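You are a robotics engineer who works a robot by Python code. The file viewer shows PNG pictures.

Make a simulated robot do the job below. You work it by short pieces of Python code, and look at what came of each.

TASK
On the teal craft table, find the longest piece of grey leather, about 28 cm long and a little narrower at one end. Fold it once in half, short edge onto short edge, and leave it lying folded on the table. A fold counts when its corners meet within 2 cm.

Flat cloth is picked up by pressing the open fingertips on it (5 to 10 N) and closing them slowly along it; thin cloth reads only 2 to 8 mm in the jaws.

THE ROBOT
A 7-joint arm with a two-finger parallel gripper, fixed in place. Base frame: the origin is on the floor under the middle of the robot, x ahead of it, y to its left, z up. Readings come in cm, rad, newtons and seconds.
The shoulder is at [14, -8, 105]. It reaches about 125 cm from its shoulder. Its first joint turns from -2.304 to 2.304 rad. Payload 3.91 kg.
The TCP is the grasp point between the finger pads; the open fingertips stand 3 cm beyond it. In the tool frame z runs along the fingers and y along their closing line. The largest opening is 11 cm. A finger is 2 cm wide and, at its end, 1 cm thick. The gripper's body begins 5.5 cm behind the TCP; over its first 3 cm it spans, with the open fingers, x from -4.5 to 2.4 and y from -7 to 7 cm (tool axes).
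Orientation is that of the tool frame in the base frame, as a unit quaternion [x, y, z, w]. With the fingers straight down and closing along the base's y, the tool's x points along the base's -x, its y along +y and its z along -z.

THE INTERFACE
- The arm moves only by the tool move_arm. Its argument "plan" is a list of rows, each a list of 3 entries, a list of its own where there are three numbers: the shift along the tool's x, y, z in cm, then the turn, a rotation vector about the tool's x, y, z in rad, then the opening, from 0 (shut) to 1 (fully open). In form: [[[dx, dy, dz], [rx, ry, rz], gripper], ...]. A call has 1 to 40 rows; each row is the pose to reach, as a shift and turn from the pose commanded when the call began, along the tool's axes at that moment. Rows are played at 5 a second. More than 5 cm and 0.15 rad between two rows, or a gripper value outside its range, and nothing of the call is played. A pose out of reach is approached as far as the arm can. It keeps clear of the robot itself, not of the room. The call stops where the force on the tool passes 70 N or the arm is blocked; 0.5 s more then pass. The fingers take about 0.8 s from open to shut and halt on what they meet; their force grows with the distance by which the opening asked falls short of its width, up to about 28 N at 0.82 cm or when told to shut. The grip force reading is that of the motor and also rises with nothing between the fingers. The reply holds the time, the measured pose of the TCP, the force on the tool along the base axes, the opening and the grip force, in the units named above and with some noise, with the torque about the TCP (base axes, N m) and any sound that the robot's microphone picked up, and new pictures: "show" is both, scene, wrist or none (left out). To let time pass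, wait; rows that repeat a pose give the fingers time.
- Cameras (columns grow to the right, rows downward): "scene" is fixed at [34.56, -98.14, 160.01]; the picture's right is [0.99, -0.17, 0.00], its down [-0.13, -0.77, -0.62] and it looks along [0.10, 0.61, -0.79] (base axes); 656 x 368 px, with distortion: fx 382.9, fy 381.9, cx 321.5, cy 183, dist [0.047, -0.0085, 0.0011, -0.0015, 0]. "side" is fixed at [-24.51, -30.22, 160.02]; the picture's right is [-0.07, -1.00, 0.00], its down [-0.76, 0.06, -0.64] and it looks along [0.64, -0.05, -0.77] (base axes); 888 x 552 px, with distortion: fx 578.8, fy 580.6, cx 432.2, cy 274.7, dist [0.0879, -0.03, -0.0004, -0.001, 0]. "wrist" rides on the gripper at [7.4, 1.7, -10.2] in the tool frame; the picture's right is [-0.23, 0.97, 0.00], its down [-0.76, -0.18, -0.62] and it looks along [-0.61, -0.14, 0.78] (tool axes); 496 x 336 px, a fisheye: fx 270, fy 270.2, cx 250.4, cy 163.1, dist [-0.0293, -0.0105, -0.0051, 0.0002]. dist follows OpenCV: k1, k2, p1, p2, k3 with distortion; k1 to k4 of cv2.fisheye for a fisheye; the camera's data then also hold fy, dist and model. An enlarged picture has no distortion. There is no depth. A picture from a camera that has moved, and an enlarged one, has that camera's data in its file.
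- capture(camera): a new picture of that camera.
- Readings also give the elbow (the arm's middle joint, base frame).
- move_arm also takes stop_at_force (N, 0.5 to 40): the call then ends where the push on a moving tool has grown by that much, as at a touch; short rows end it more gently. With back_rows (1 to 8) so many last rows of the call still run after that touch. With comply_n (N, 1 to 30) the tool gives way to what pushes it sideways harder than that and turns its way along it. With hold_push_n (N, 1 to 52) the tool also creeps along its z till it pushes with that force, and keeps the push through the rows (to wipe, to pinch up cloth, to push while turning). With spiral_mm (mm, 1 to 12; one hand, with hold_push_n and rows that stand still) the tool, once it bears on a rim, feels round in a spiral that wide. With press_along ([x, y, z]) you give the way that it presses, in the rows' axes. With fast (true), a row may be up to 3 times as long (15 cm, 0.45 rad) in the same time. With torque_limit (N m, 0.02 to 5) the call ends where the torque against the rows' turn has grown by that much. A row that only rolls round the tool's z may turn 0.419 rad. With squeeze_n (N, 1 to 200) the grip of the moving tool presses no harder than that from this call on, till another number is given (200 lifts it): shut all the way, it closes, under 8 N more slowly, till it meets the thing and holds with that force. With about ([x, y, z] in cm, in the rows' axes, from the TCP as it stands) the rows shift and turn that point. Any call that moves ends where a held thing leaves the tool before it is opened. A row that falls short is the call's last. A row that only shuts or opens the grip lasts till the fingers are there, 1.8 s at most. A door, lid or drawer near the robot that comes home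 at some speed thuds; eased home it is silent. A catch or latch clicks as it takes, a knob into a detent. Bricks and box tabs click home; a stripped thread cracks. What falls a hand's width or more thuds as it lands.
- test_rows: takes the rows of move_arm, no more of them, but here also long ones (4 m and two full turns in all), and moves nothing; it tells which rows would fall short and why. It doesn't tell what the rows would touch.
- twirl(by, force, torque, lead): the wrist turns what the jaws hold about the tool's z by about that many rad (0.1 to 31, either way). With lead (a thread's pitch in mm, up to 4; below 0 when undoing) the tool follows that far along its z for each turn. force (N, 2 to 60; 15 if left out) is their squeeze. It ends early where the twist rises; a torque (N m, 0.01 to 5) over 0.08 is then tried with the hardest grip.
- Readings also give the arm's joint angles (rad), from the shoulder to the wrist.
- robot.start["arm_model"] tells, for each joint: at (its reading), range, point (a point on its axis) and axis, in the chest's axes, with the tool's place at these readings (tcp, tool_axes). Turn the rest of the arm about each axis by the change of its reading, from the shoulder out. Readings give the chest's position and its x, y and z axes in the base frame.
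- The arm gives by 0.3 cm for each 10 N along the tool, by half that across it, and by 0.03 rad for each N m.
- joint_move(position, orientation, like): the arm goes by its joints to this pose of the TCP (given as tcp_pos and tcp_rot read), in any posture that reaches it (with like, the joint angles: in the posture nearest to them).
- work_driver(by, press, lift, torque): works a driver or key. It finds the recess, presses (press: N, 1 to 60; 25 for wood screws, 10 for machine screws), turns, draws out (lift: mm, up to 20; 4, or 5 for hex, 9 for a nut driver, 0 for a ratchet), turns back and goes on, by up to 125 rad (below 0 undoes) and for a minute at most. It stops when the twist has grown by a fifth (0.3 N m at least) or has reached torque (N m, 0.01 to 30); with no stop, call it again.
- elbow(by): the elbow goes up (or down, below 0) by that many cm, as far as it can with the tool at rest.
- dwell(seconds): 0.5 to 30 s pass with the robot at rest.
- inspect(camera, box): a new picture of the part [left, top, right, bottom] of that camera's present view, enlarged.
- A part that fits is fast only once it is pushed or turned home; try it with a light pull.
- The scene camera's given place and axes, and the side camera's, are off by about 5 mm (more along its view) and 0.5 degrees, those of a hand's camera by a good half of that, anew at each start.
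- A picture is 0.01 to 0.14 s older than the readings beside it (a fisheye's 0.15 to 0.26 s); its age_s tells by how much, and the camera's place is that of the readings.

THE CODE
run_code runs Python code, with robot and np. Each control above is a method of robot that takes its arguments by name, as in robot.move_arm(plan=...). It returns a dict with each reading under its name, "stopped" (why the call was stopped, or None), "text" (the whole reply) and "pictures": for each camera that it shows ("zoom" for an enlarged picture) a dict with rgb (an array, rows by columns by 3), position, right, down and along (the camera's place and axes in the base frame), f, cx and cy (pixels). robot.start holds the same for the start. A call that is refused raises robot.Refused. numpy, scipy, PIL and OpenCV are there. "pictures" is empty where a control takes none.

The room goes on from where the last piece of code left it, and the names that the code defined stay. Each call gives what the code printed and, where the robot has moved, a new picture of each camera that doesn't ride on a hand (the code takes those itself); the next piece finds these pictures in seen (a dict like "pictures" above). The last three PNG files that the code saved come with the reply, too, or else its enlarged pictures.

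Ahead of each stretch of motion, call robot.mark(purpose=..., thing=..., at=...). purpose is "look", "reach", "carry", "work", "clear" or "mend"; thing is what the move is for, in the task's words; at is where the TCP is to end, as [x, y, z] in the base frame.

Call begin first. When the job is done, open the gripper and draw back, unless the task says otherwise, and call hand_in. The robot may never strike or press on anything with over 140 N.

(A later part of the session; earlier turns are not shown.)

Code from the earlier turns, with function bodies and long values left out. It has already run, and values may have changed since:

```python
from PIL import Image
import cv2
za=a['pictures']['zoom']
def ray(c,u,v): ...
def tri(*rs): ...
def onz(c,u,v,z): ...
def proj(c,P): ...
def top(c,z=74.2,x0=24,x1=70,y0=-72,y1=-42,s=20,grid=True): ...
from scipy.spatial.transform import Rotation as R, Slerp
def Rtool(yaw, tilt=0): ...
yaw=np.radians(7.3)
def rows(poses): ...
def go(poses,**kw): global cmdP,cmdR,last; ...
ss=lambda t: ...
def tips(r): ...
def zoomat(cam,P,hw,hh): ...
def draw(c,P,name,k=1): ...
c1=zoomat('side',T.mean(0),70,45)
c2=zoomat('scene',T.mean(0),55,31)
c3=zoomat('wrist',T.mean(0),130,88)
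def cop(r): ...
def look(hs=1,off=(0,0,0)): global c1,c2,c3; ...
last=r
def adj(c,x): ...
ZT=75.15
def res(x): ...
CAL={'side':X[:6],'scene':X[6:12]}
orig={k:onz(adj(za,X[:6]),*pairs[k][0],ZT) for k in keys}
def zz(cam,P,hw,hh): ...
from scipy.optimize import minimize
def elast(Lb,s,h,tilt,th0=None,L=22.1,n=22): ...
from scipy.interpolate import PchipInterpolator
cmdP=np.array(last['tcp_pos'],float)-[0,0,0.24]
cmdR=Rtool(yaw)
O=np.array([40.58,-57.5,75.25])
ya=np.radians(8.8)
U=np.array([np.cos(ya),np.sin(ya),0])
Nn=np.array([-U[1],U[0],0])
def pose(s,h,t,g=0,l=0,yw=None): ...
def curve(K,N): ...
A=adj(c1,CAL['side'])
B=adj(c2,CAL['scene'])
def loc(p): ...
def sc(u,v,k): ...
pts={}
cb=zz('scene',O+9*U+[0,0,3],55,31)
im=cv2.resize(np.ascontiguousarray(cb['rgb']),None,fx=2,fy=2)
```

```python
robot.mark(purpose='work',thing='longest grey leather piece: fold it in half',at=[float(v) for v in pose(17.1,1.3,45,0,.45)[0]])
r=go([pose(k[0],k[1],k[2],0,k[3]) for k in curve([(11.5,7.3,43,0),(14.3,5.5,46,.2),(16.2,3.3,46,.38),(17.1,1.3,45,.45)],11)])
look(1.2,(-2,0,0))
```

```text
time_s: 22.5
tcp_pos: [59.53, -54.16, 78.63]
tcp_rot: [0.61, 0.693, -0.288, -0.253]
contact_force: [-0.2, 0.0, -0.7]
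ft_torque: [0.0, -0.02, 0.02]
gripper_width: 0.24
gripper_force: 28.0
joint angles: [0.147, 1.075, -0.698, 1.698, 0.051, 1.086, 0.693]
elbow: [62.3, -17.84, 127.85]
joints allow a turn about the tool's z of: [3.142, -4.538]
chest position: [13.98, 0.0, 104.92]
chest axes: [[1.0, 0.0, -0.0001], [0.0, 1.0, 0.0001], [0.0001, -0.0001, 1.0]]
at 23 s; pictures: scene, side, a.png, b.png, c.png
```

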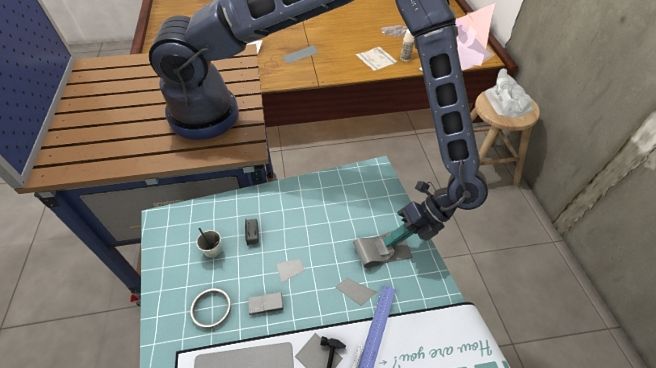

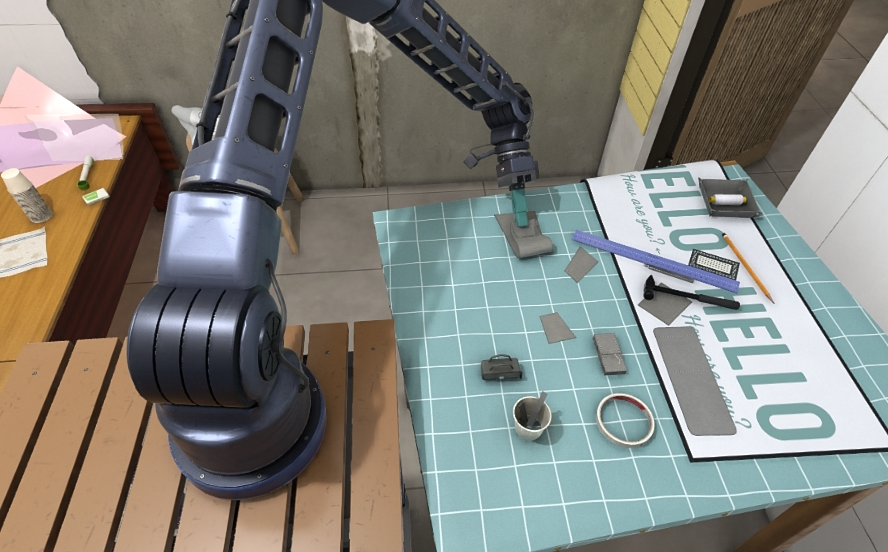

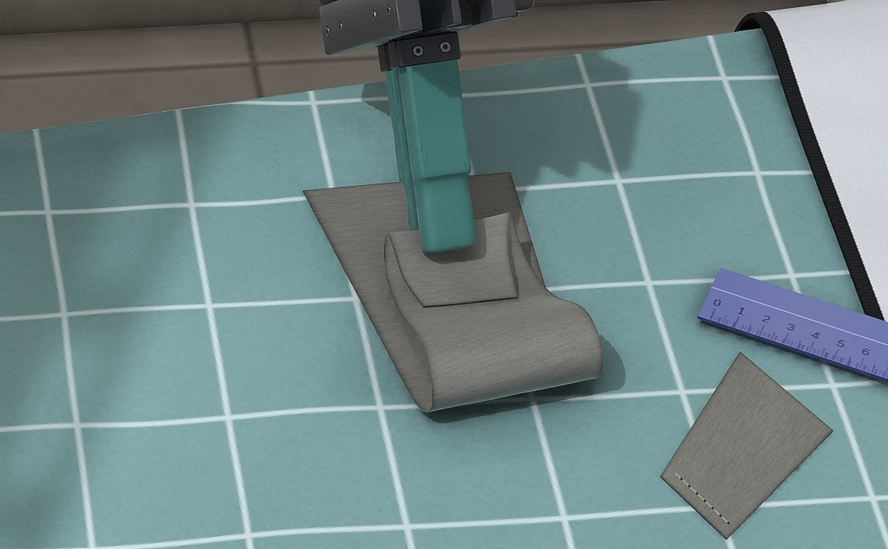

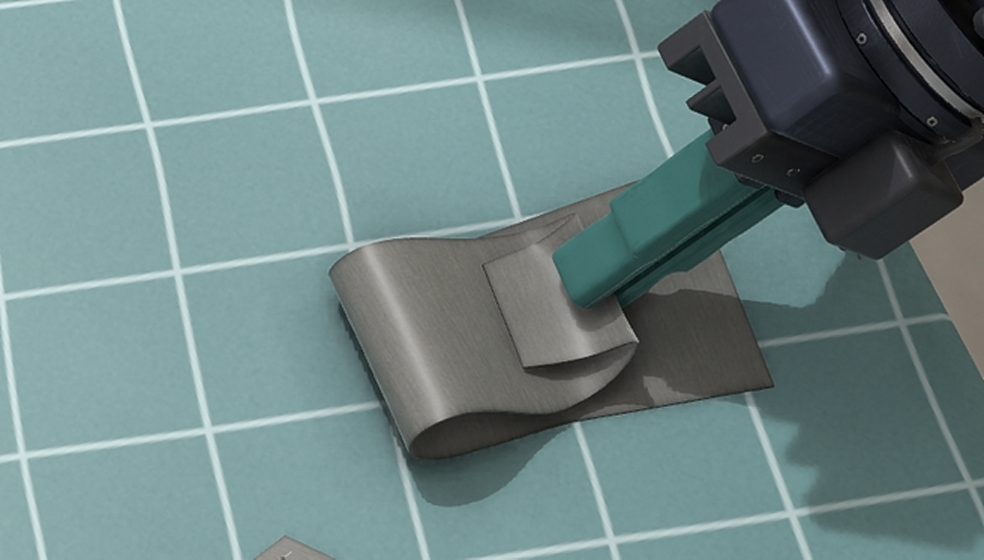

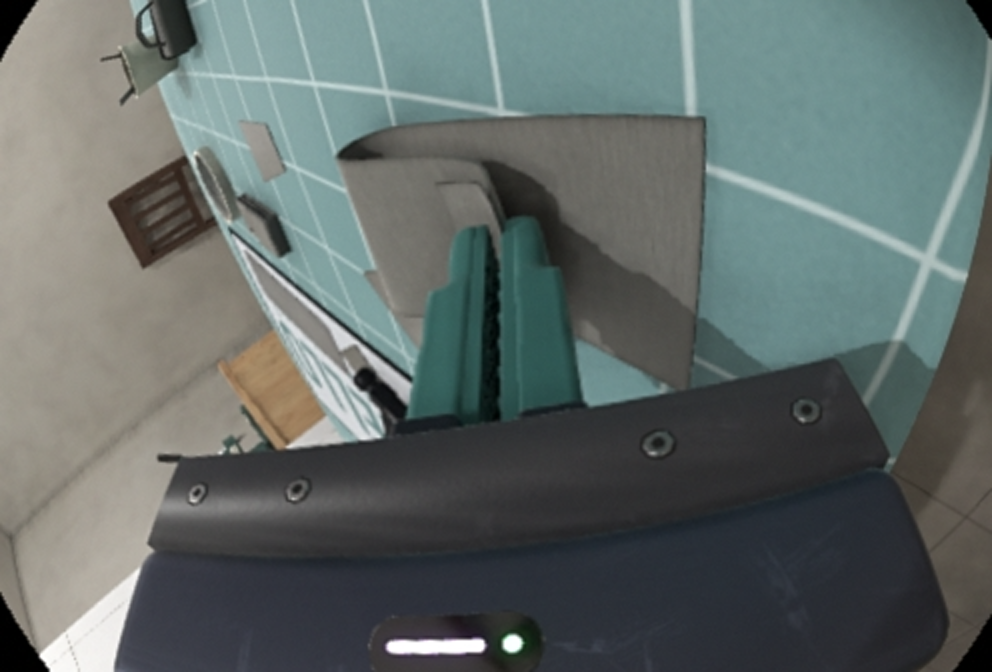

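```python
A=adj(c1,CAL['side']);B=adj(c2,CAL['scene'])
for k,p,q in [('tailL',(423,306),(483,265)),('tailR',(517,298),(524,366)),('apexL',(388,233),(575,213)),('apexR',(510,213),(637,342))]:
    P_,e=tri(ray(A,*p),ray(B,*sc(*q,1.5)));pts[k]=P_;print(k,loc(P_),np.round(e,2))
print(np.linalg.norm(pts['tailL']-pts['apexL']),np.linalg.norm(pts['tailR']-pts['apexR']),np.linalg.norm(pts['apexL']-pts['apexR']))
print('tip',loc(tips(last).mean(0)))
print('wideL',loc(onz(A,303,191,ZT)),'wideR',loc(onz(A,511,172,ZT)),loc(onz(B,*sc(774,386,1.5),ZT)))
# profile of the right edge, on the vertical plane through it
def onl(c,u,v,l):
    o,d=ray(c,u,v);return o+d*(l-(o-O)@Nn)/(d@Nn)
for q,l in [((637,342),-2.8),((626,368),-3.0),((605,390),-3.3),((580,406),-3.5),((550,414),-3.7),((520,413),-3.8)]:print(loc(onl(B,*sc(*q,1.5),l)))
```

```text
tailL [14.13  1.97  1.26] [0.03 0.03]
tailR [13.95 -1.82  1.04] [0.03 0.03]
apexL [17.5   2.39  2.11] [0.01 0.01]
apexR [17.41 -2.64  2.15] [0. 0.]
3.505851288107891 3.731962127544426 5.033199913820113
tip [17.11  0.46  1.26]
wideL [22.72  4.11 -0.1 ] wideR [21.79 -4.56 -0.1 ] [21.79 -4.51 -0.1 ]
[17.28 -2.8   2.51]
[17.   -3.    1.28]
[16.19 -3.3   0.8 ]
[15.24 -3.5   0.64]
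[14.03 -3.7   1.21]
[12.82 -3.8   2.22]
at 23 s; pictures: none, as the robot has not moved
```

```python
def lowpose(sl,hl,w,t=45,l=.4):
    c,s=np.cos(np.radians(t)),np.sin(np.radians(t));return pose(sl-w/2*c,hl+w/2*s,t,w/11,l)
P=[lowpose(17.3,1.25,.3),lowpose(17.45,1.3,1.3),lowpose(17.5,1.3,1.8),lowpose(17.55,1.3,2.3),lowpose(17.7,1.3,2.7),lowpose(18.0,1.3,2.7),lowpose(18.5,1.35,2.7),lowpose(19.2,1.45,2.7),lowpose(20.1,1.6,2.7),lowpose(21.2,1.85,2.7),lowpose(22.4,2.3,2.7),lowpose(23.6,3.1,2.7),lowpose(24.6,4.3,2.7,44),lowpose(25.2,5.4,2.7,43),lowpose(25.4,6,2.7,42)]
P[0]=(P[0][0],P[0][1],0)
robot.mark(purpose='clear',thing='folded grey leather piece',at=[float(v) for v in P[-1][0]])
r=go(P)
def look2():
    global A,B,c3
    A=zz('side',O+15*U,75,48);B=zz('scene',O+15*U,58,33);c3=robot.capture(camera='wrist')['pictures']['wrist']
    draw(A,None,'a.png');draw(B,None,'b.png',1.5);draw(c3,None,'c.png',2)
look2()
```

```text
time_s: 26.1
tcp_pos: [66.69, -53.13, 84.21]
tcp_rot: [0.617, 0.699, -0.271, -0.238]
contact_force: [0.5, 0.0, -0.7]
ft_torque: [0.0, 0.01, -0.01]
gripper_width: 2.65
gripper_force: 0.1
joint angles: [0.124, 1.023, -0.693, 1.583, 0.063, 1.216, 0.705]
elbow: [61.21, -16.69, 130.33]
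joints allow a turn about the tool's z of: [3.142, -4.538]
chest position: [13.98, 0.0, 104.92]
chest axes: [[1.0, 0.0, -0.0001], [0.0, 1.0, 0.0], [0.0001, 0.0, 1.0]]
at 26 s; pictures: scene, side, a.png, b.png, c.png
```

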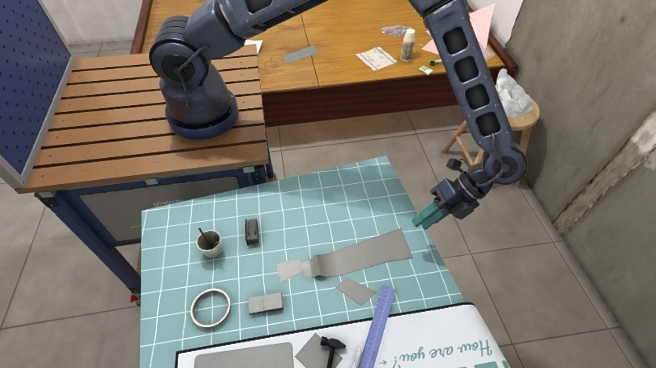

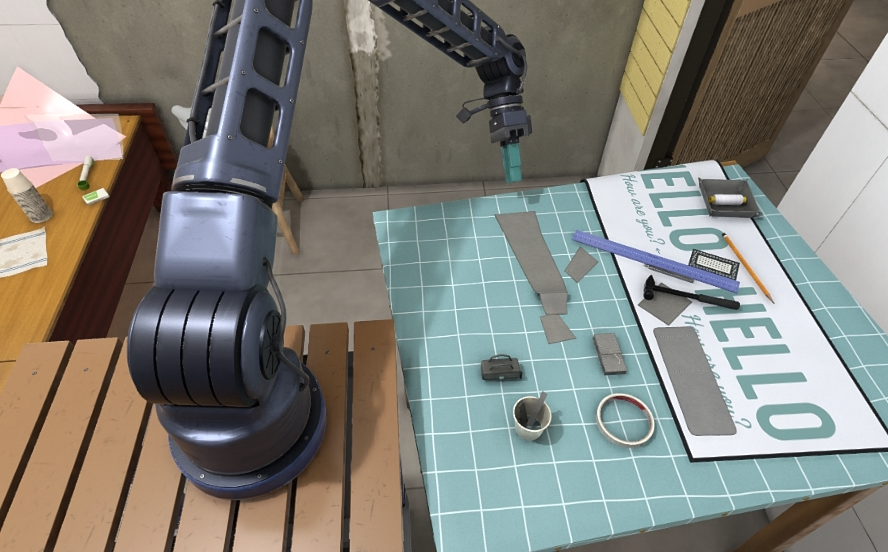

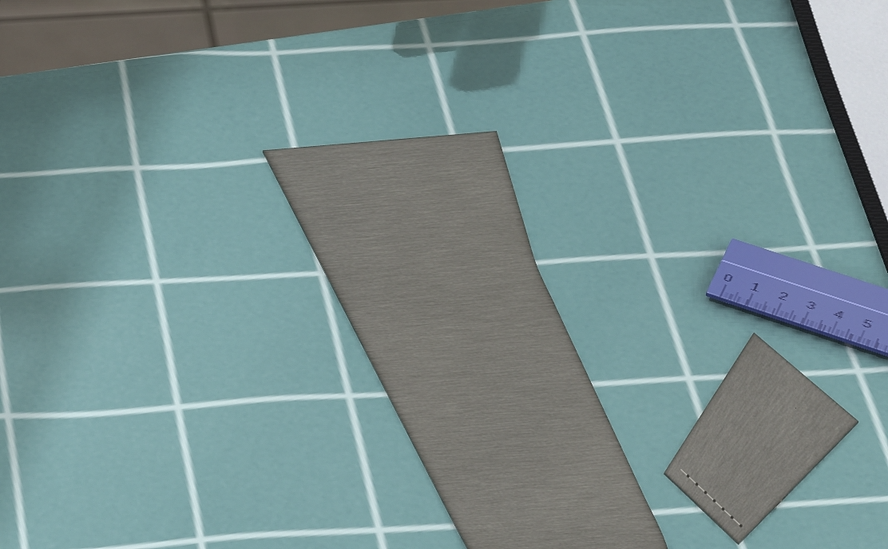

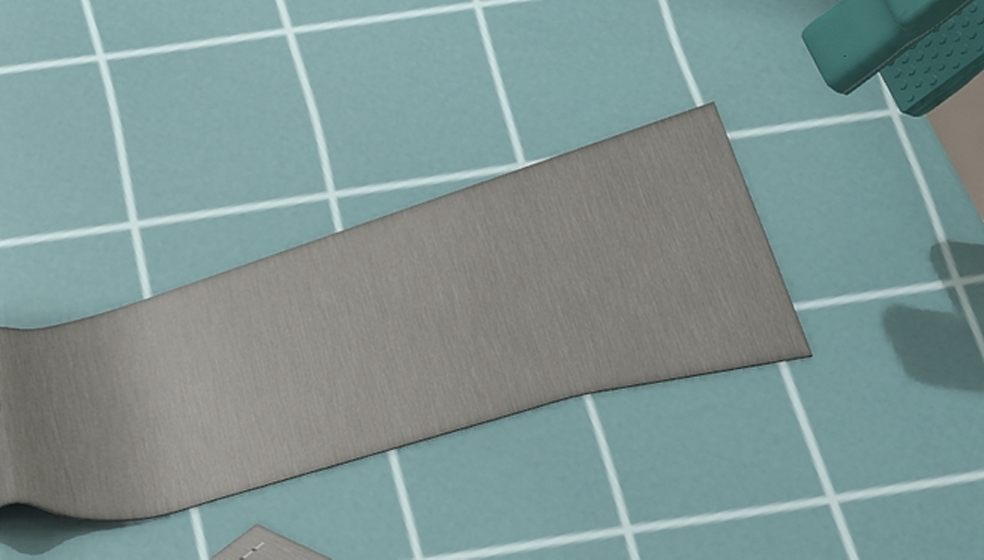

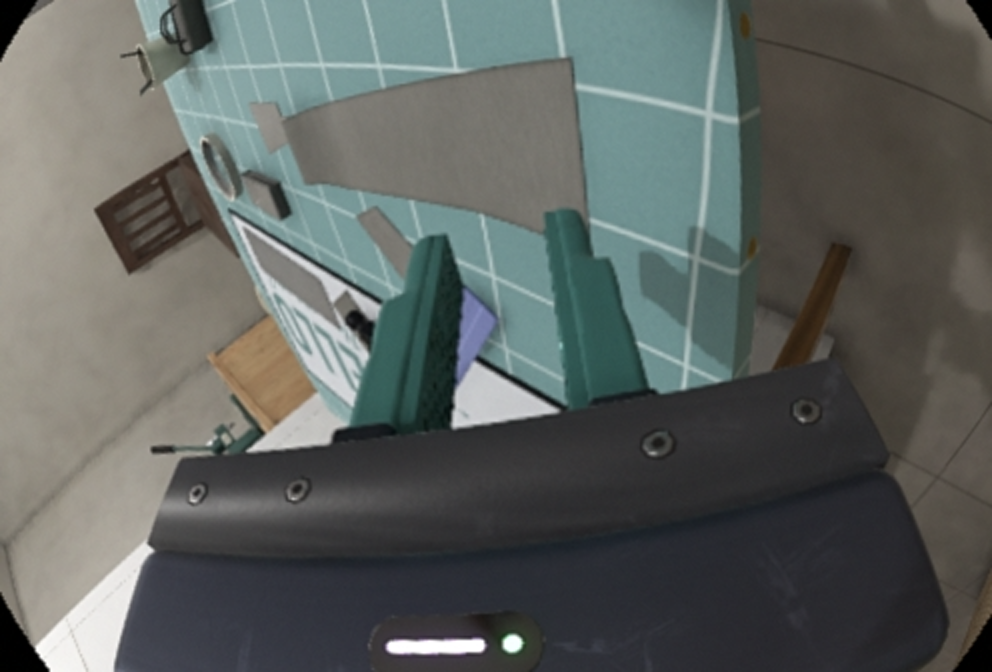

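```python
A=zz('side',O+0*U,75,48);B=zz('scene',O+0*U,55,31)
draw(A,None,'a.png');draw(B,None,'b.png',2)
s1=zz('side',[48,-56,75],110,80);Image.fromarray(top(s1,ZT)).save('c.png')
```

```text
at 26 s; pictures: a.png, b.png, c.png
```

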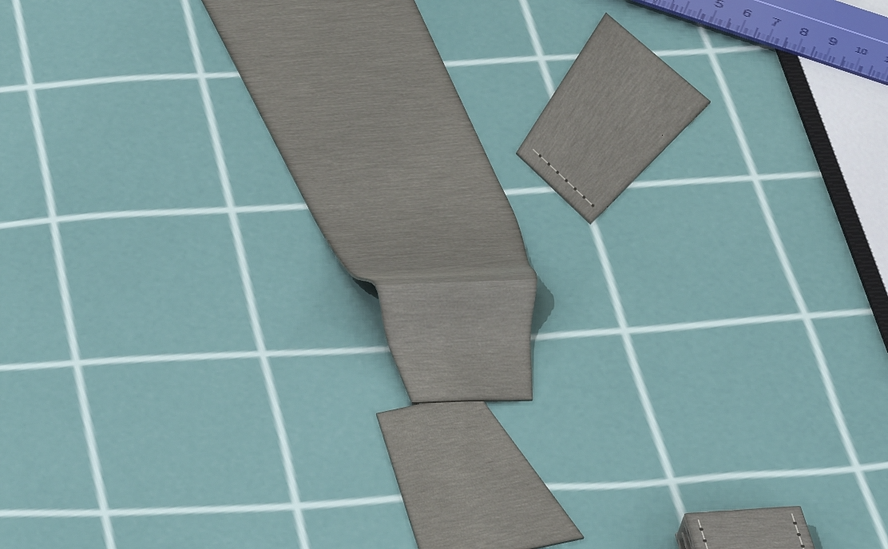

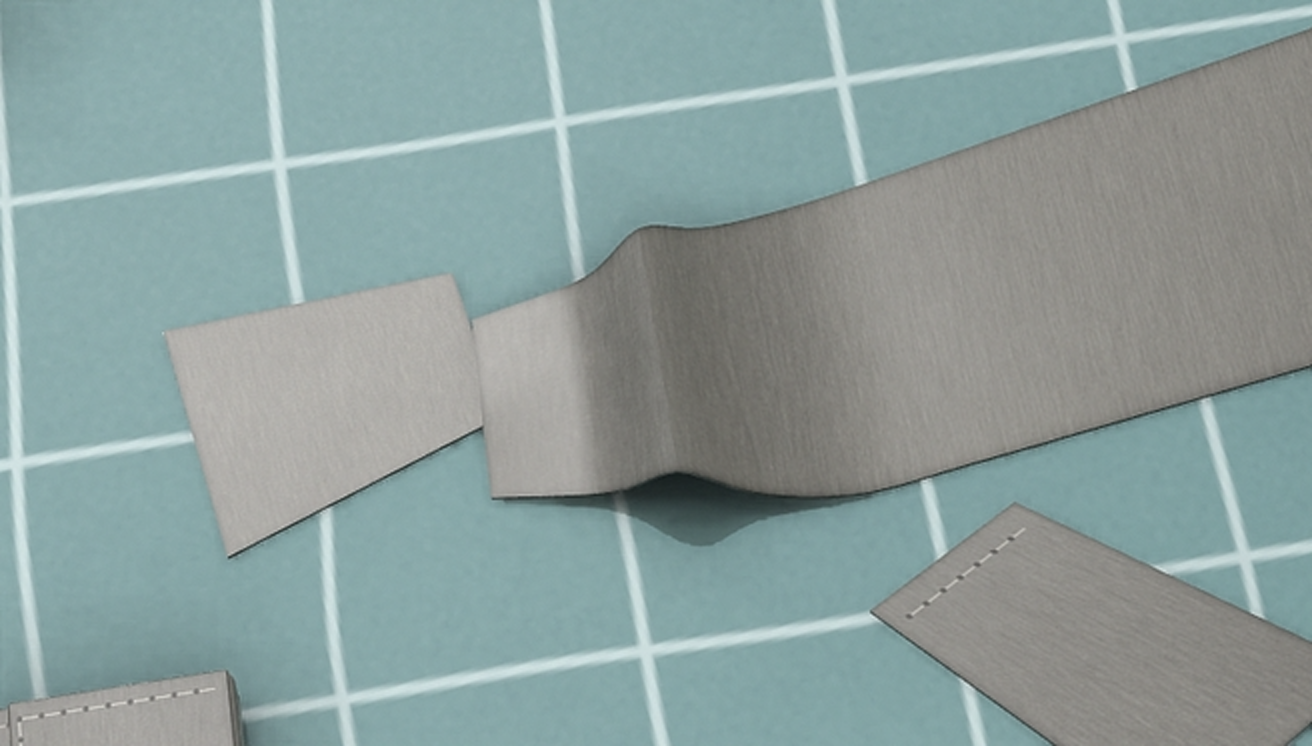

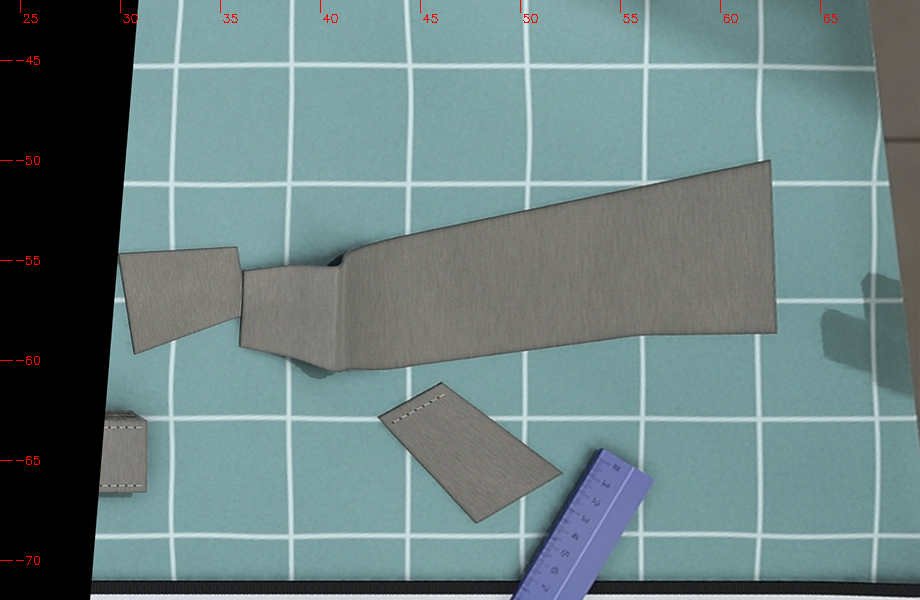

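```python
# outline in strip coordinates (m from the narrow end, lateral)
n0=(orig['narL']+orig['narR'])/2;w0=(orig['wideL']+orig['wideR'])/2;u0=(w0-n0)/np.linalg.norm(w0-n0);v0=np.array([-u0[1],u0[0],0]);LT=np.linalg.norm(w0-n0)
ZA=adj(za,CAL['side'])
Redge=np.array([[(p-n0)@u0,(p-n0)@v0] for p in [orig['narR'],onz(ZA,511,298,ZT),onz(ZA,430,130,ZT),orig['wideR']]]);Ledge=np.array([[(p-n0)@u0,(p-n0)@v0] for p in [orig['narL'],orig['wideL']]])
print(LT,Redge.round(2),Ledge.round(2))
lR=lambda m:np.interp(m,*Redge.T);lL=lambda m:np.interp(m,*Ledge.T)
n=28;ds=LT/n;mm=LT-(np.arange(n)+.5)*ds;wd=(lL(mm)-lR(mm))/7   # from the wide end
def xy(th):return np.r_[0,-np.cumsum(np.cos(th))*ds],np.r_[0,np.cumsum(np.sin(th))*ds]
def solve(Lb,th0,cons=[],set_=None,wd=wd):
    set_=np.zeros(n-1) if set_ is None else set_;wh=(wd[1:]+wd[:-1])/2
    def E(th):
        d=np.diff(th)-set_;y=xy(th)[1]
        return .5*Lb**3*np.sum(wh*d*d)/ds+np.sum(wd*(y[1:]+y[:-1])/2)*ds
    r=minimize(E,th0,constraints=[{'type':'ineq','fun':lambda t:xy(t)[1][1:]}]+cons,method='SLSQP',options={'maxiter':400,'ftol':1e-10});return r.fun,r.x
im=cv2.resize(np.ascontiguousarray(cb['rgb']),None,fx=2,fy=2)
for Lb,col in((1.5,(255,0,0)),(2.3,(0,255,0)),(3.5,(0,0,255))):
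    th0=np.clip((np.arange(n)-13)*.5,0,2.3)
    e,th=solve(Lb,th0,[{'type':'eq','fun':lambda t:np.r_[xy(t)[0][24]-(11.9-22.27),xy(t)[1][24]-8.2,t[23]-np.radians(133),t[24:]-np.pi/2]}])
    x,y=xy(th);m=LT-np.arange(n+1)*ds
    for f in(lR,lL):
        P_=O+(x[:25,None]+22.27)*U+(f(m)[:25,None]-.2)*Nn+(y[:25,None]-.1)*[0,0,1]
        cv2.polylines(im,[np.int32(proj(cb,P_)*2+.5)],False,col,1,cv2.LINE_AA)
Image.fromarray(im[100:680,500:1300]).resize((1200,870)).save('b.png')
for nm,w_ in(('narrow on wide',wd),('wide on narrow',wd[::-1])):
  for Lb in(2,2.5,3,3.5):
   for st in (0,40,70):
    S=np.zeros(n-1);S[13]=np.radians(st);th0=np.clip((np.arange(n)-10)*.5,0,3.4)
    def f(dx,dy):return solve(Lb,th0,[{'type':'eq','fun':lambda t:np.r_[xy(t)[0][-1]-dx,xy(t)[1][-1]-dy]}],S,w_)
    e,th0=f(0,.2);print(nm,Lb,st,'pull back %.2f normal %.2f height %.1f'%((f(.05,.2)[0]-e)/.05,(f(0,.25)[0]-e)/.05,xy(th0)[1].max()))
```

```text
27.720903353366616 [[-0.23 -1.89]
 [ 7.46 -3.84]
 [21.27 -3.68]
 [27.35 -4.35]] [[ 0.23  1.89]
 [28.09  4.35]]
narrow on wide 2 0 pull back 0.09 normal 0.76 height 1.8
narrow on wide 2 40 pull back 1.09 normal 0.88 height 1.2
narrow on wide 2 70 pull back 1.74 normal 0.93 height 0.9
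narrow on wide 2.5 0 pull back 0.21 normal 0.94 height 2.2
narrow on wide 2.5 40 pull back 0.81 normal 0.99 height 1.6
narrow on wide 2.5 70 pull back 1.65 normal 1.06 height 1.2
narrow on wide 3 0 pull back 0.21 normal 1.06 height 2.8
narrow on wide 3 40 pull back 1.26 normal 1.15 height 2.0
narrow on wide 3 70 pull back 2.02 normal 1.21 height 1.4
narrow on wide 3.5 0 pull back 0.50 normal 1.96 height 3.1
narrow on wide 3.5 40 pull back 1.26 normal 1.61 height 2.4
narrow on wide 3.5 70 pull back 2.27 normal 1.40 height 1.7
wide on narrow 2 0 pull back -0.11 normal 1.53 height 1.7
wide on narrow 2 40 pull back 0.96 normal 1.66 height 1.2
wide on narrow 2 70 pull back 1.47 normal 1.69 height 0.9
wide on narrow 2.5 0 pull back -0.22 normal 1.84 height 2.2
wide on narrow 2.5 40 pull back 0.45 normal 1.90 height 1.6
wide on narrow 2.5 70 pull back 1.36 normal 1.97 height 1.1
wide on narrow 3 0 pull back -0.31 normal 2.06 height 2.7
wide on narrow 3 40 pull back 0.84 normal 2.15 height 1.9
wide on narrow 3 70 pull back 1.44 normal 2.19 height 1.4
wide on narrow 3.5 0 pull back -0.41 normal 3.30 height 3.0
wide on narrow 3.5 40 pull back 0.48 normal 2.47 height 2.3
wide on narrow 3.5 70 pull back 1.64 normal 2.52 height 1.7
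at 26 s; pictures: b.png
```

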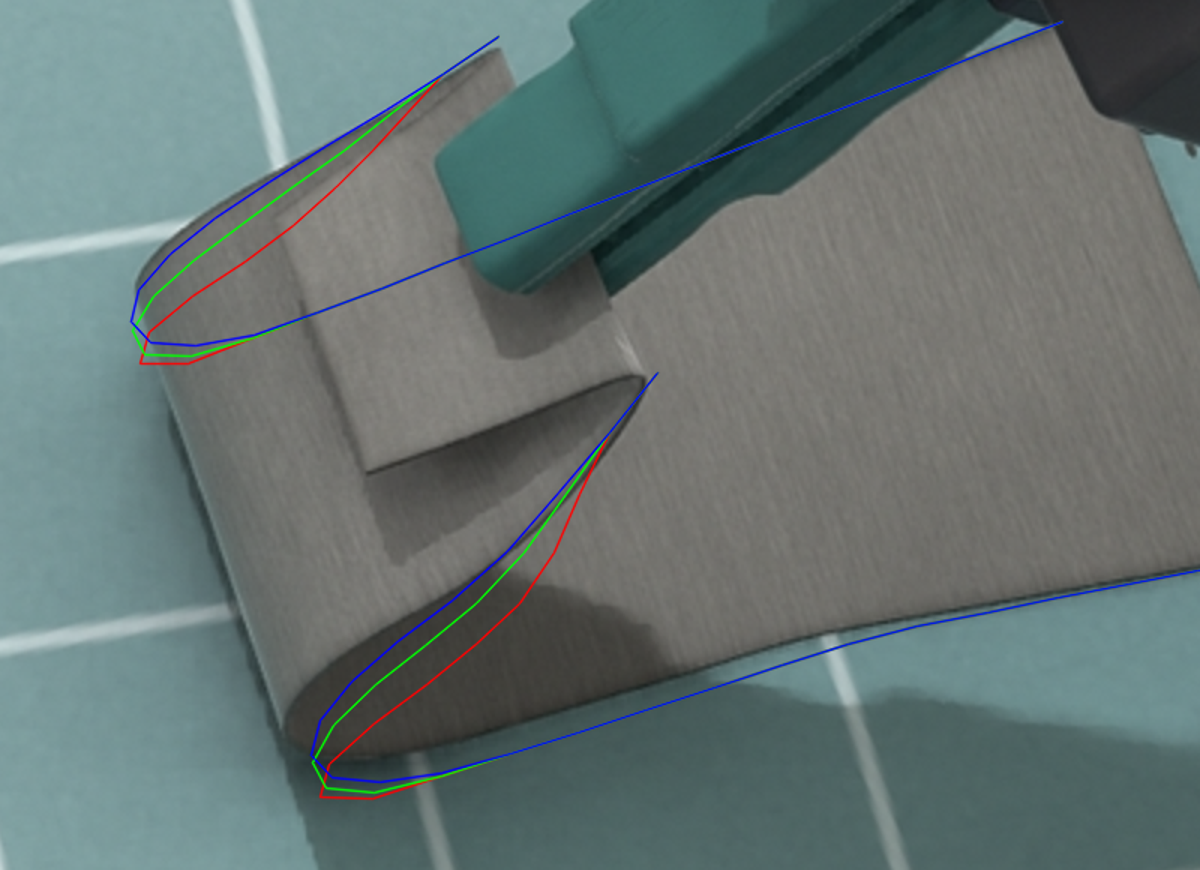

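```python
im=cv2.resize(np.ascontiguousarray(cb['rgb']),None,fx=2,fy=2)
for Lb,col in((4,(255,0,0)),(5,(0,255,0)),(7,(0,0,255))):
    th0=np.clip((np.arange(n)-13)*.5,0,2.3)
    e,th=solve(Lb,th0,[{'type':'eq','fun':lambda t:np.r_[xy(t)[0][24]-(11.75-22.27),xy(t)[1][24]-8.1,t[23]-np.radians(130),t[24:]-np.pi/2]}])
    x,y=xy(th);m=LT-np.arange(n+1)*ds
    for f in(lR,lL):
        P_=O+(x[:25,None]+22.27)*U+(f(m)[:25,None]-.2)*Nn+(y[:25,None]-.1)*[0,0,1]
        cv2.polylines(im,[np.int32(proj(cb,P_)*2+.5)],False,col,1,cv2.LINE_AA)
Image.fromarray(im[100:680,500:1300]).resize((1200,870)).save('b.png')
for nm,w_ in(('narrow on wide',wd),('wide on narrow',wd[::-1])):
  for Lb in(3.5,4,4.5,5,5.5,6):
   o=[]
   for st in (0,40,70,100):
    S=np.zeros(n-1);S[13]=np.radians(st)
    if nm[0]=='n':S[23]=-np.radians(80);S[25]=np.radians(30)
    else:S[3]=-np.radians(80);S[1]=np.radians(30)
    th0=np.clip((np.arange(n)-10)*.5,0,3.3)
    e,th0=solve(Lb,th0,[{'type':'eq','fun':lambda t:np.r_[xy(t)[0][24]+4.3,xy(t)[1][24]-.8]}],S,w_)
    e,th=solve(Lb,th0,[],S,w_);x,y=xy(th);o.append('set%d: end %.1f,%.1f h%.1f'%(st,x[-1],y[-1],y.max()))
   print(nm,Lb,o)
```

```text
narrow on wide 3.5 ['set0: end -5.2,-0.0 h3.2', 'set40: end -1.9,0.7 h2.7', 'set70: end -1.3,1.9 h2.0', 'set100: end -1.7,2.9 h2.9']
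narrow on wide 4 ['set0: end -3.0,-0.0 h3.7', 'set40: end -1.7,0.8 h3.0', 'set70: end -1.3,1.7 h2.3', 'set100: end -1.5,2.6 h2.6']
narrow on wide 4.5 ['set0: end -1.4,-0.0 h4.1', 'set40: end -1.5,0.9 h3.2', 'set70: end -1.3,1.7 h2.4', 'set100: end -1.4,2.4 h2.4']
narrow on wide 5 ['set0: end -26.9,-0.0 h1.4', 'set40: end -1.3,0.9 h3.4', 'set70: end -1.2,1.6 h2.6', 'set100: end -1.3,2.4 h2.4']
narrow on wide 5.5 ['set0: end -26.9,-0.0 h1.6', 'set40: end -26.4,-0.0 h2.3', 'set70: end -1.2,1.6 h2.8', 'set100: end -1.3,2.3 h2.3']
narrow on wide 6 ['set0: end -26.8,-0.0 h1.7', 'set40: end -26.2,-0.0 h2.5', 'set70: end -25.3,-0.0 h3.0', 'set100: end -1.2,2.3 h2.3']
wide on narrow 3.5 ['set0: end 5.3,-0.0 h3.0', 'set40: end 0.4,-0.0 h2.3', 'set70: end 0.4,-0.0 h1.6', 'set100: end 0.6,-0.0 h1.2']
wide on narrow 4 ['set0: end 4.5,-0.0 h3.4', 'set40: end 0.5,0.0 h2.6', 'set70: end 0.5,-0.0 h1.9', 'set100: end 0.6,-0.0 h1.3']
wide on narrow 4.5 ['set0: end 0.6,-0.0 h4.1', 'set40: end 0.3,-0.0 h3.0', 'set70: end 0.5,-0.0 h2.1', 'set100: end 0.6,-0.0 h1.4']
wide on narrow 5 ['set0: end -0.4,-0.0 h4.6', 'set40: end 0.1,-0.0 h3.4', 'set70: end 0.4,-0.0 h2.4', 'set100: end 0.7,-0.0 h1.6']
wide on narrow 5.5 ['set0: end -0.7,0.0 h4.8', 'set40: end -0.0,-0.0 h3.7', 'set70: end 0.3,-0.0 h2.8', 'set100: end 0.7,-0.0 h1.8']
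wide on narrow 6 ['set0: end -26.8,-0.0 h1.7', 'set40: end -0.2,-0.0 h4.0', 'set70: end 0.3,-0.0 h3.0', 'set100: end 0.6,0.0 h2.0']
at 26 s; pictures: b.png
```

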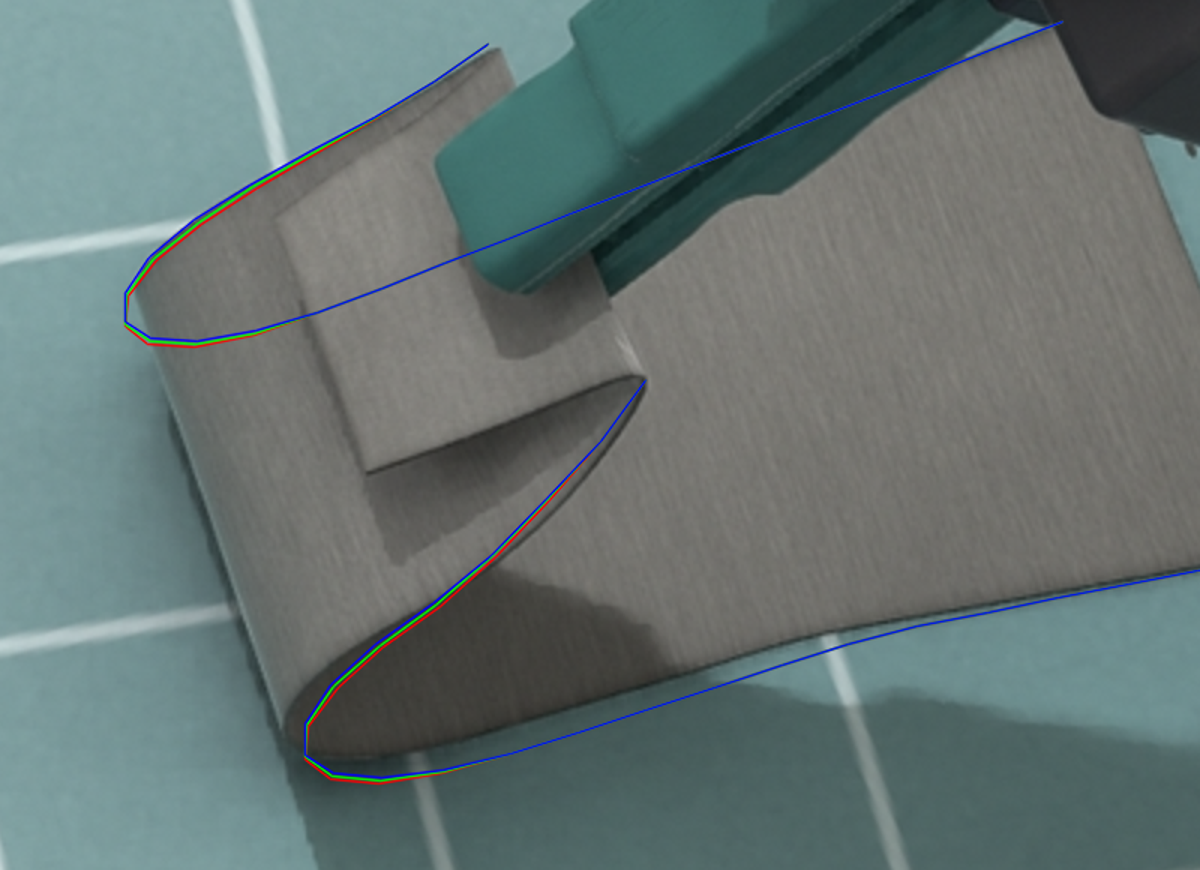

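```python
from scipy.ndimage import map_coordinates,gaussian_filter
def avgzoom(cam,P,hw,hh,k=4):
    L=[zz(cam,P,hw,hh) for _ in range(k)];c=dict(L[0]);c['rgb']=np.mean([l['rgb'] for l in L],0).astype(np.uint8);return c
B=avgzoom('scene',O+4*U,55,31);A=avgzoom('side',O+4*U,75,48)
tb=top(B,ZT,x0=34,x1=54,y0=-63,y1=-51,s=60);ta=top(A,ZT,x0=34,x1=54,y0=-63,y1=-51,s=60)
Image.fromarray(tb).save('b.png');Image.fromarray(ta).save('a.png')
def edges(t):
    t=t.astype(float);m=gaussian_filter((t[...,0]-t[...,1])/(t[...,1]+1),1.5)>-.1
    o=[]
    for x in np.arange(36.5,53.6,.5):
        u=int((x-34)*60);v=int((57.5-51)*60);a=v;b=v
        while a>0 and m[a,u]:a-=1
        while b<719 and m[b,u]:b+=1
        o.append((x,-51-a/60,-51-b/60,t[v-40:v+40,u-5:u+5].mean()))
    return np.array(o)
eb=edges(tb);ea=edges(ta)
pl=np.polyfit(eb[-10:,0],eb[-10:,1],1)
for r_,q in zip(eb,ea):print(r_.round(2),'zL %.2f'%((r_[1]-np.polyval(pl,r_[0]))/0.51),q[1:3].round(2))
```

```text
[ 36.5  -55.27 -59.4  167.4 ] zL 0.05 [-55.47 -59.45]
[ 37.   -55.17 -59.48 168.37] zL 0.05 [-55.42 -59.55]
[ 37.5  -55.07 -59.53 169.53] zL 0.04 [-55.35 -59.65]
[ 38.   -54.95 -59.58 143.76] zL 0.07 [-55.28 -59.75]
[ 38.5  -54.75 -59.57 119.68] zL 0.26 [-55.23 -59.87]
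[ 39.   -54.38 -59.42 112.63] zL 0.78 [-55.23 -60.02]
[ 39.5  -53.98 -59.37 122.02] zL 1.36 [-55.25 -60.18]
[ 40.   -53.93 -59.55 106.5 ] zL 1.26 [-55.28 -60.37]
[ 40.5  -54.08 -59.83 105.77] zL 0.76 [-55.32 -60.53]
[ 41.   -54.13 -60.07 109.91] zL 0.46 [-55.17 -60.57]
[ 41.5  -54.13 -60.2  113.16] zL 0.26 [-54.52 -60.45]
[ 42.   -54.07 -60.3  117.47] zL 0.19 [-54.33 -60.47]
[ 42.5  -54.02 -60.38 121.02] zL 0.09 [-54.18 -60.48]
[ 43.   -53.93 -60.42 127.48] zL 0.05 [-54.05 -60.47]
[ 43.5  -53.85 -60.38 137.24] zL 0.01 [-53.92 -60.43]
[ 44.   -53.75 -60.33 145.25] zL 0.01 [-53.82 -60.37]
[ 44.5  -53.65 -60.28 149.65] zL 0.00 [-53.68 -60.33]
[ 45.   -53.55 -60.18 150.99] zL -0.00 [-53.6  -60.22]
[ 45.5  -53.45 -60.12 150.41] zL -0.01 [-53.5  -60.15]
[ 46.   -53.33 -60.05 149.71] zL 0.02 [-53.4  -60.08]
[ 46.5  -53.25 -59.98 147.31] zL -0.02 [-53.28 -60.02]
[ 47.   -53.13 -59.92 145.31] zL 0.01 [-53.18 -59.95]
[ 47.5  -53.03 -59.85 143.75] zL 0.01 [-53.08 -59.88]
[ 48.   -52.93 -59.78 142.99] zL 0.00 [-52.98 -59.82]
[ 48.5  -52.83 -59.72 142.78] zL -0.00 [-52.88 -59.75]
[ 49.   -52.73 -59.65 139.44] zL -0.01 [-52.77 -59.68]
[ 49.5  -52.63 -59.58 139.81] zL -0.01 [-52.67 -59.62]
[ 50.   -52.52 -59.52 136.35] zL 0.02 [-52.57 -59.55]
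[ 50.5  -52.42 -59.45 139.36] zL 0.01 [-52.47 -59.48]
[ 51.   -52.32 -59.38 137.01] zL 0.01 [-52.35 -59.42]
[ 51.5  -52.22 -59.32 135.16] zL 0.00 [-52.25 -59.35]
[ 52.   -52.12 -59.27 134.43] zL -0.00 [-52.15 -59.28]
[ 52.5  -52.02 -59.18 130.83] zL -0.01 [-52.05 -59.22]
[ 53.   -51.92 -59.12 130.07] zL -0.01 [-51.95 -59.15]
[ 53.5  -51.8  -59.05 129.05] zL 0.01 [-51.85 -59.08]
at 26 s; pictures: b.png, a.png
```

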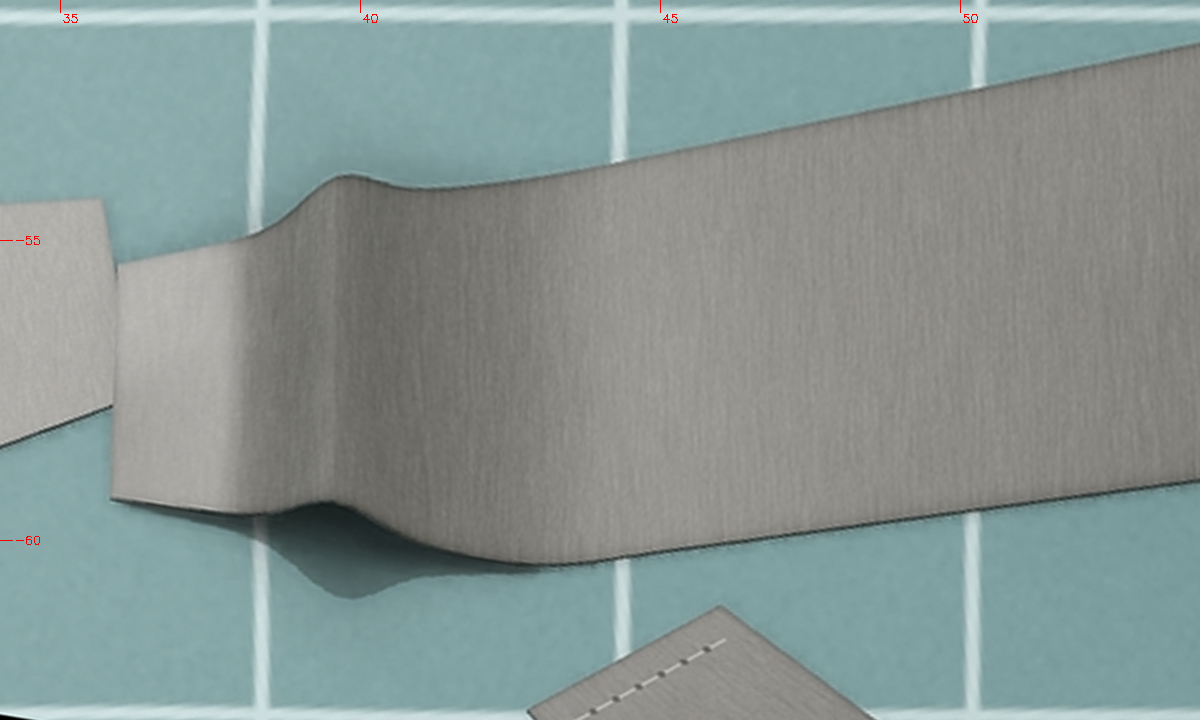

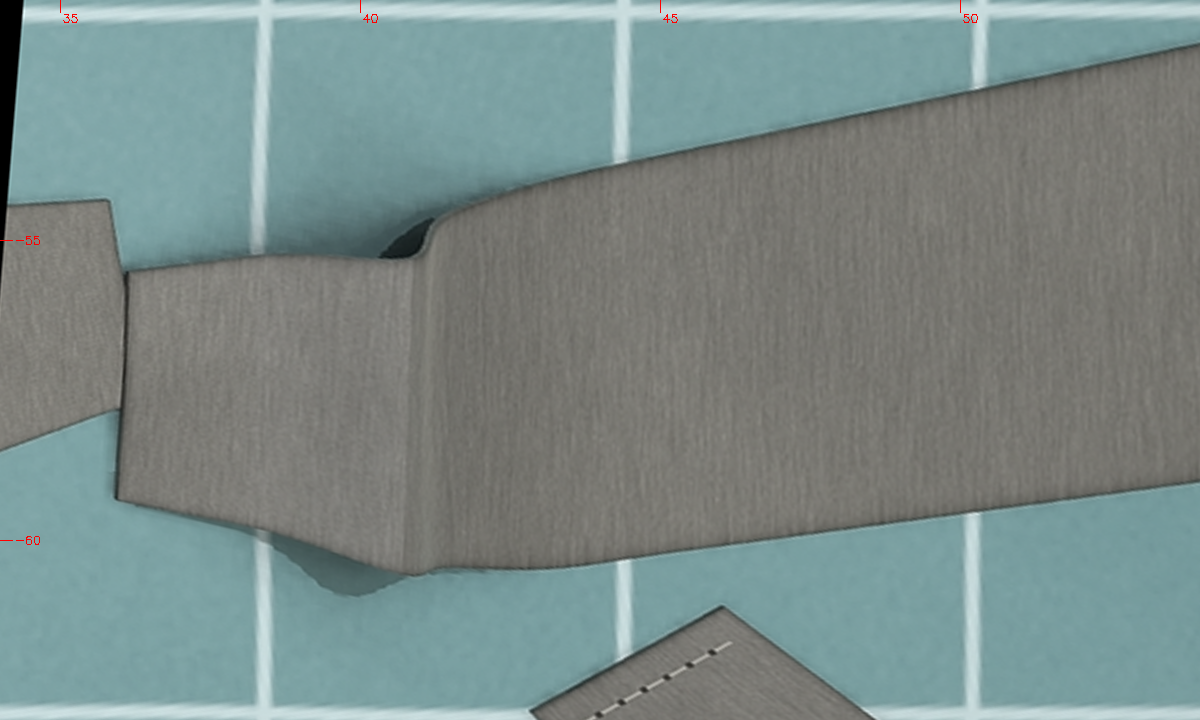

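```python
def half(Lb,w0,gap,h,th0=None,n=28,ds=.5):
    k=int(round(w0/2/ds))
    def XY(v):th=v[1:];return np.r_[0,np.cumsum(np.cos(th))*ds],v[0]+np.r_[0,np.cumsum(np.sin(th))*ds]
    def E(v):
        th=v[1:];y=XY(v)[1];return .5*Lb**3*(np.sum(np.diff(th)**2)+2*th[0]**2)/ds+np.sum((y[1:]+y[:-1])/2)*ds
    if th0 is None: th0=np.r_[1.5,-.7*np.sin(np.pi*np.clip((np.arange(n)+.5)/k,0,1))]
    r=minimize(lambda v:E(v)/100,th0,constraints=[{'type':'ineq','fun':lambda v:XY(v)[1]},{'type':'eq','fun':lambda v:np.r_[XY(v)[0][k]-gap/2,XY(v)[1][k]-h]}],method='SLSQP',options={'maxiter':500,'ftol':1e-12})
    return E(r.x),r.x,k
for Lb in(4,6):
  for w0,sch in((8,[(7.3,.01),(6.6,.01),(5.8,.15),(5,.45),(4,.9),(3,1.4),(2,1.9),(1,2.4)]),(8,[(7.3,.01),(6.6,.01),(5.8,.01),(5,.15),(4,.5),(3,.9),(2,1.4),(1,1.9)]),(8,[(7.3,.01),(6.6,.15),(5.8,.45),(5,.9),(4,1.4),(3,1.9),(2,2.4),(1,2.9)])):
    v=None;print(Lb,w0)
    for gap,h in sch:
        e,v,k=half(Lb,w0,gap,h,v);fx=(half(Lb,w0,gap+.04,h,v)[0]-e)/.02;fy=(half(Lb,w0,gap,h+.02,v)[0]-e)/.02
        th=v[1:];sl_=-(th[k-1]+th[k])/2
        print('  gap',gap,'h',h,'apex %.1f valley k %.2f  F %.0f %.0f  fric angle %.0f'%(v[0],np.diff(th).max()/.5,fx,fy,np.degrees(np.arctan2(-fx,-fy)-sl_)))
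s1=zz('side',[48,-56,75],110,80)
```

```text
4 8
  gap 7.3 h 0.01 apex 1.5 valley k 0.38  F -40 -34  fric angle 43
  gap 6.6 h 0.01 apex 2.1 valley k 0.57  F -40 -57  fric angle 25
  gap 5.8 h 0.15 apex 2.7 valley k 0.62  F -36 -27  fric angle 30
  gap 5 h 0.45 apex 3.3 valley k 0.60  F -32 -13  fric angle 29
  gap 4 h 0.9 apex 4.0 valley k 0.57  F -30 -7  fric angle 22
  gap 3 h 1.4 apex 4.7 valley k 0.54  F -29 -5  fric angle 13
  gap 2 h 1.9 apex 5.3 valley k 0.52  F -29 -3  fric angle 4
  gap 1 h 2.4 apex 5.8 valley k 0.50  F -30 -2  fric angle -5
4 8
  gap 7.3 h 0.01 apex 1.5 valley k 0.38  F -40 -34  fric angle 43
  gap 6.6 h 0.01 apex 2.1 valley k 0.57  F -40 -57  fric angle 25
  gap 5.8 h 0.01 apex 2.5 valley k 0.74  F -41 -79  fric angle 16
  gap 5 h 0.15 apex 3.0 valley k 0.76  F -38 -38  fric angle 19
  gap 4 h 0.5 apex 3.7 valley k 0.71  F -34 -18  fric angle 18
  gap 3 h 0.9 apex 4.2 valley k 0.68  F -32 -12  fric angle 11
  gap 2 h 1.4 apex 4.8 valley k 0.63  F -32 -7  fric angle 3
  gap 1 h 1.9 apex 5.3 valley k 0.59  F -32 -5  fric angle -6
4 8
  gap 7.3 h 0.01 apex 1.5 valley k 0.38  F -40 -34  fric angle 43
  gap 6.6 h 0.15 apex 2.3 valley k 0.46  F -34 -15  fric angle 47
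  gap 5.8 h 0.45 apex 3.0 valley k 0.48  F -30 -8  fric angle 41
  gap 5 h 0.9 apex 3.8 valley k 0.45  F -27 -4  fric angle 35
  gap 4 h 1.4 apex 4.5 valley k 0.45  F -26 -2  fric angle 25
  gap 3 h 1.9 apex 5.2 valley k 0.45  F -26 -1  fric angle 16
  gap 2 h 2.4 apex 5.8 valley k 0.44  F -27 0  fric angle 6
  gap 1 h 2.9 apex 6.3 valley k 0.43  F -28 1  fric angle -4
6 8
  gap 7.3 h 0.01 apex 1.5 valley k 0.40  F -123 -132  fric angle 36
  gap 6.6 h 0.01 apex 2.1 valley k 0.59  F -128 -211  fric angle 22
  gap 5.8 h 0.15 apex 2.7 valley k 0.63  F -115 -104  fric angle 25
  gap 5 h 0.45 apex 3.3 valley k 0.60  F -104 -58  fric angle 23
  gap 4 h 0.9 apex 4.0 valley k 0.57  F -98 -38  fric angle 15
  gap 3 h 1.4 apex 4.7 valley k 0.55  F -96 -29  fric angle 6
  gap 2 h 1.9 apex 5.3 valley k 0.53  F -98 -24  fric angle -4
  gap 1 h 2.4 apex 5.8 valley k 0.51  F -102 -21  fric angle -13
6 8
  gap 7.3 h 0.01 apex 1.5 valley k 0.40  F -123 -132  fric angle 36
  gap 6.6 h 0.01 apex 2.1 valley k 0.59  F -128 -211  fric angle 22
  gap 5.8 h 0.01 apex 2.5 valley k 0.76  F -134 -284  fric angle 13
  gap 5 h 0.15 apex 3.0 valley k 0.77  F -124 -141  fric angle 15
  gap 4 h 0.5 apex 3.7 valley k 0.72  F -112 -73  fric angle 12
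  gap 3 h 0.9 apex 4.2 valley k 0.68  F -108 -53  fric angle 5
  gap 2 h 1.4 apex 4.8 valley k 0.63  F -107 -39  fric angle -4
  gap 1 h 1.9 apex 5.3 valley k 0.60  F -110 -32  fric angle -13
6 8
  gap 7.3 h 0.01 apex 1.5 valley k 0.40  F -123 -132  fric angle 36
  gap 6.6 h 0.15 apex 2.3 valley k 0.47  F -107 -63  fric angle 40
  gap 5.8 h 0.45 apex 3.0 valley k 0.48  F -96 -39  fric angle 34
  gap 5 h 0.9 apex 3.8 valley k 0.46  F -89 -25  fric angle 27
  gap 4 h 1.4 apex 4.5 valley k 0.46  F -87 -20  fric angle 16
  gap 3 h 1.9 apex 5.2 valley k 0.45  F -88 -17  fric angle 6
  gap 2 h 2.4 apex 5.8 valley k 0.45  F -91 -15  fric angle -4
  gap 1 h 2.9 apex 6.3 valley k 0.44  F -97 -14  fric angle -14
at 26 s; pictures: 105_zoom.png
```

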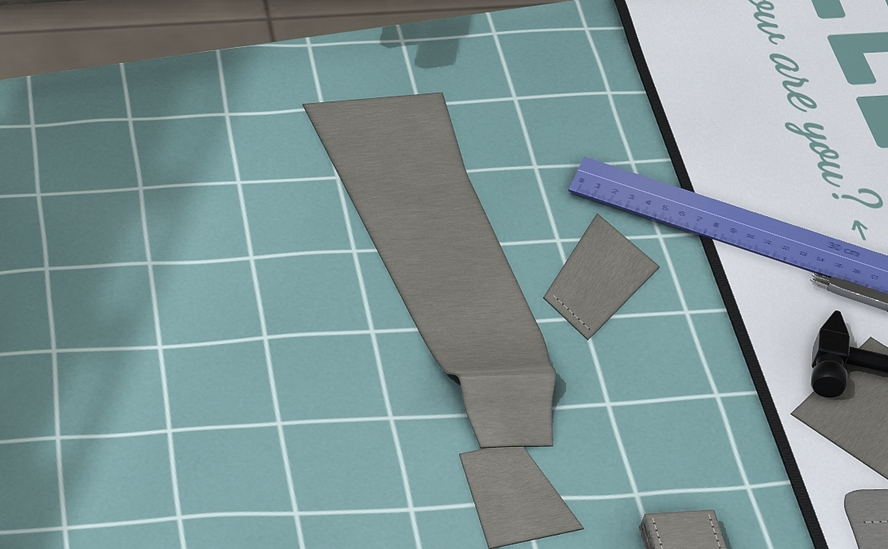

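```python
nL,nR,wL,wR=[onz(s1,*p,ZT) for p in((481,446),(553,445),(303,104),(443,93))]
nc=(nL+nR)/2;wc=(wL+wR)/2;D=np.linalg.norm(wc-nc);a2=np.arctan2(*(wc-nc)[[1,0]]);print(nL,nR,wL,wR,D,np.degrees(a2))
yaw2=a2-np.radians(.3);U=np.array([np.cos(yaw2),np.sin(yaw2),0]);Nn=np.array([-U[1],U[0],0])
O=(nc+wc)/2+0.15*U-0.3*Nn;O[2]=75.25;print(O)
g1=7.5/11;yaw=yaw2
robot.mark(purpose='mend',thing='middle of the longest grey leather piece',at=[float(O[0]),float(O[1]),78.3])
def bez(p1,pc,q1,ga,gb,N):
    p0=cmdP.copy();sl=Slerp([0,1],R.concatenate([cmdR,q1]));ts=np.linspace(0,1,400)[:,None];B=(1-ts)**2*p0+2*ts*(1-ts)*pc+ts**2*p1
    L=np.r_[0,np.cumsum(np.linalg.norm(np.diff(B,axis=0),axis=1))]
    return [(np.array([np.interp(ss(i/N)*L[-1],L,B[:,k]) for k in range(3)]),sl(ss(i/N)),ga+(gb-ga)*ss(i/N)) for i in range(1,N+1)]
p1=O+[0,0,3.6]
r=go(bez(p1,p1+[0,0,7],Rtool(yaw),2.7/11,g1,13))
look(1.6)
```

```text
[ 36.22588258 -55.57347568  75.15      ] [ 35.98496887 -59.3489011   75.15      ] [ 62.48026434 -50.03355976  75.15      ] [ 62.73291797 -58.68916188  75.15      ] 26.681842138286946 6.6715414644344815
[ 49.53837451 -56.19277525  75.25      ]
time_s: 29.1
tcp_pos: [49.66, -56.04, 78.73]
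tcp_rot: [0.667, 0.745, -0.002, 0.0]
contact_force: [0.0, 0.2, -0.6]
ft_torque: [0.01, 0.0, -0.01]
gripper_width: 7.43
gripper_force: 0.1
joint angles: [0.698, 0.703, -0.281, 2.087, 0.463, 0.408, 0.115]
elbow: [42.43, -33.62, 143.44]
joints allow a turn about the tool's z of: [3.491, -4.538]
chest position: [13.98, 0.0, 104.92]
chest axes: [[1.0, 0.0, -0.0001], [0.0, 1.0, 0.0001], [0.0001, -0.0001, 1.0]]
at 29 s; pictures: scene, side, a.png, b.png, c.png
```

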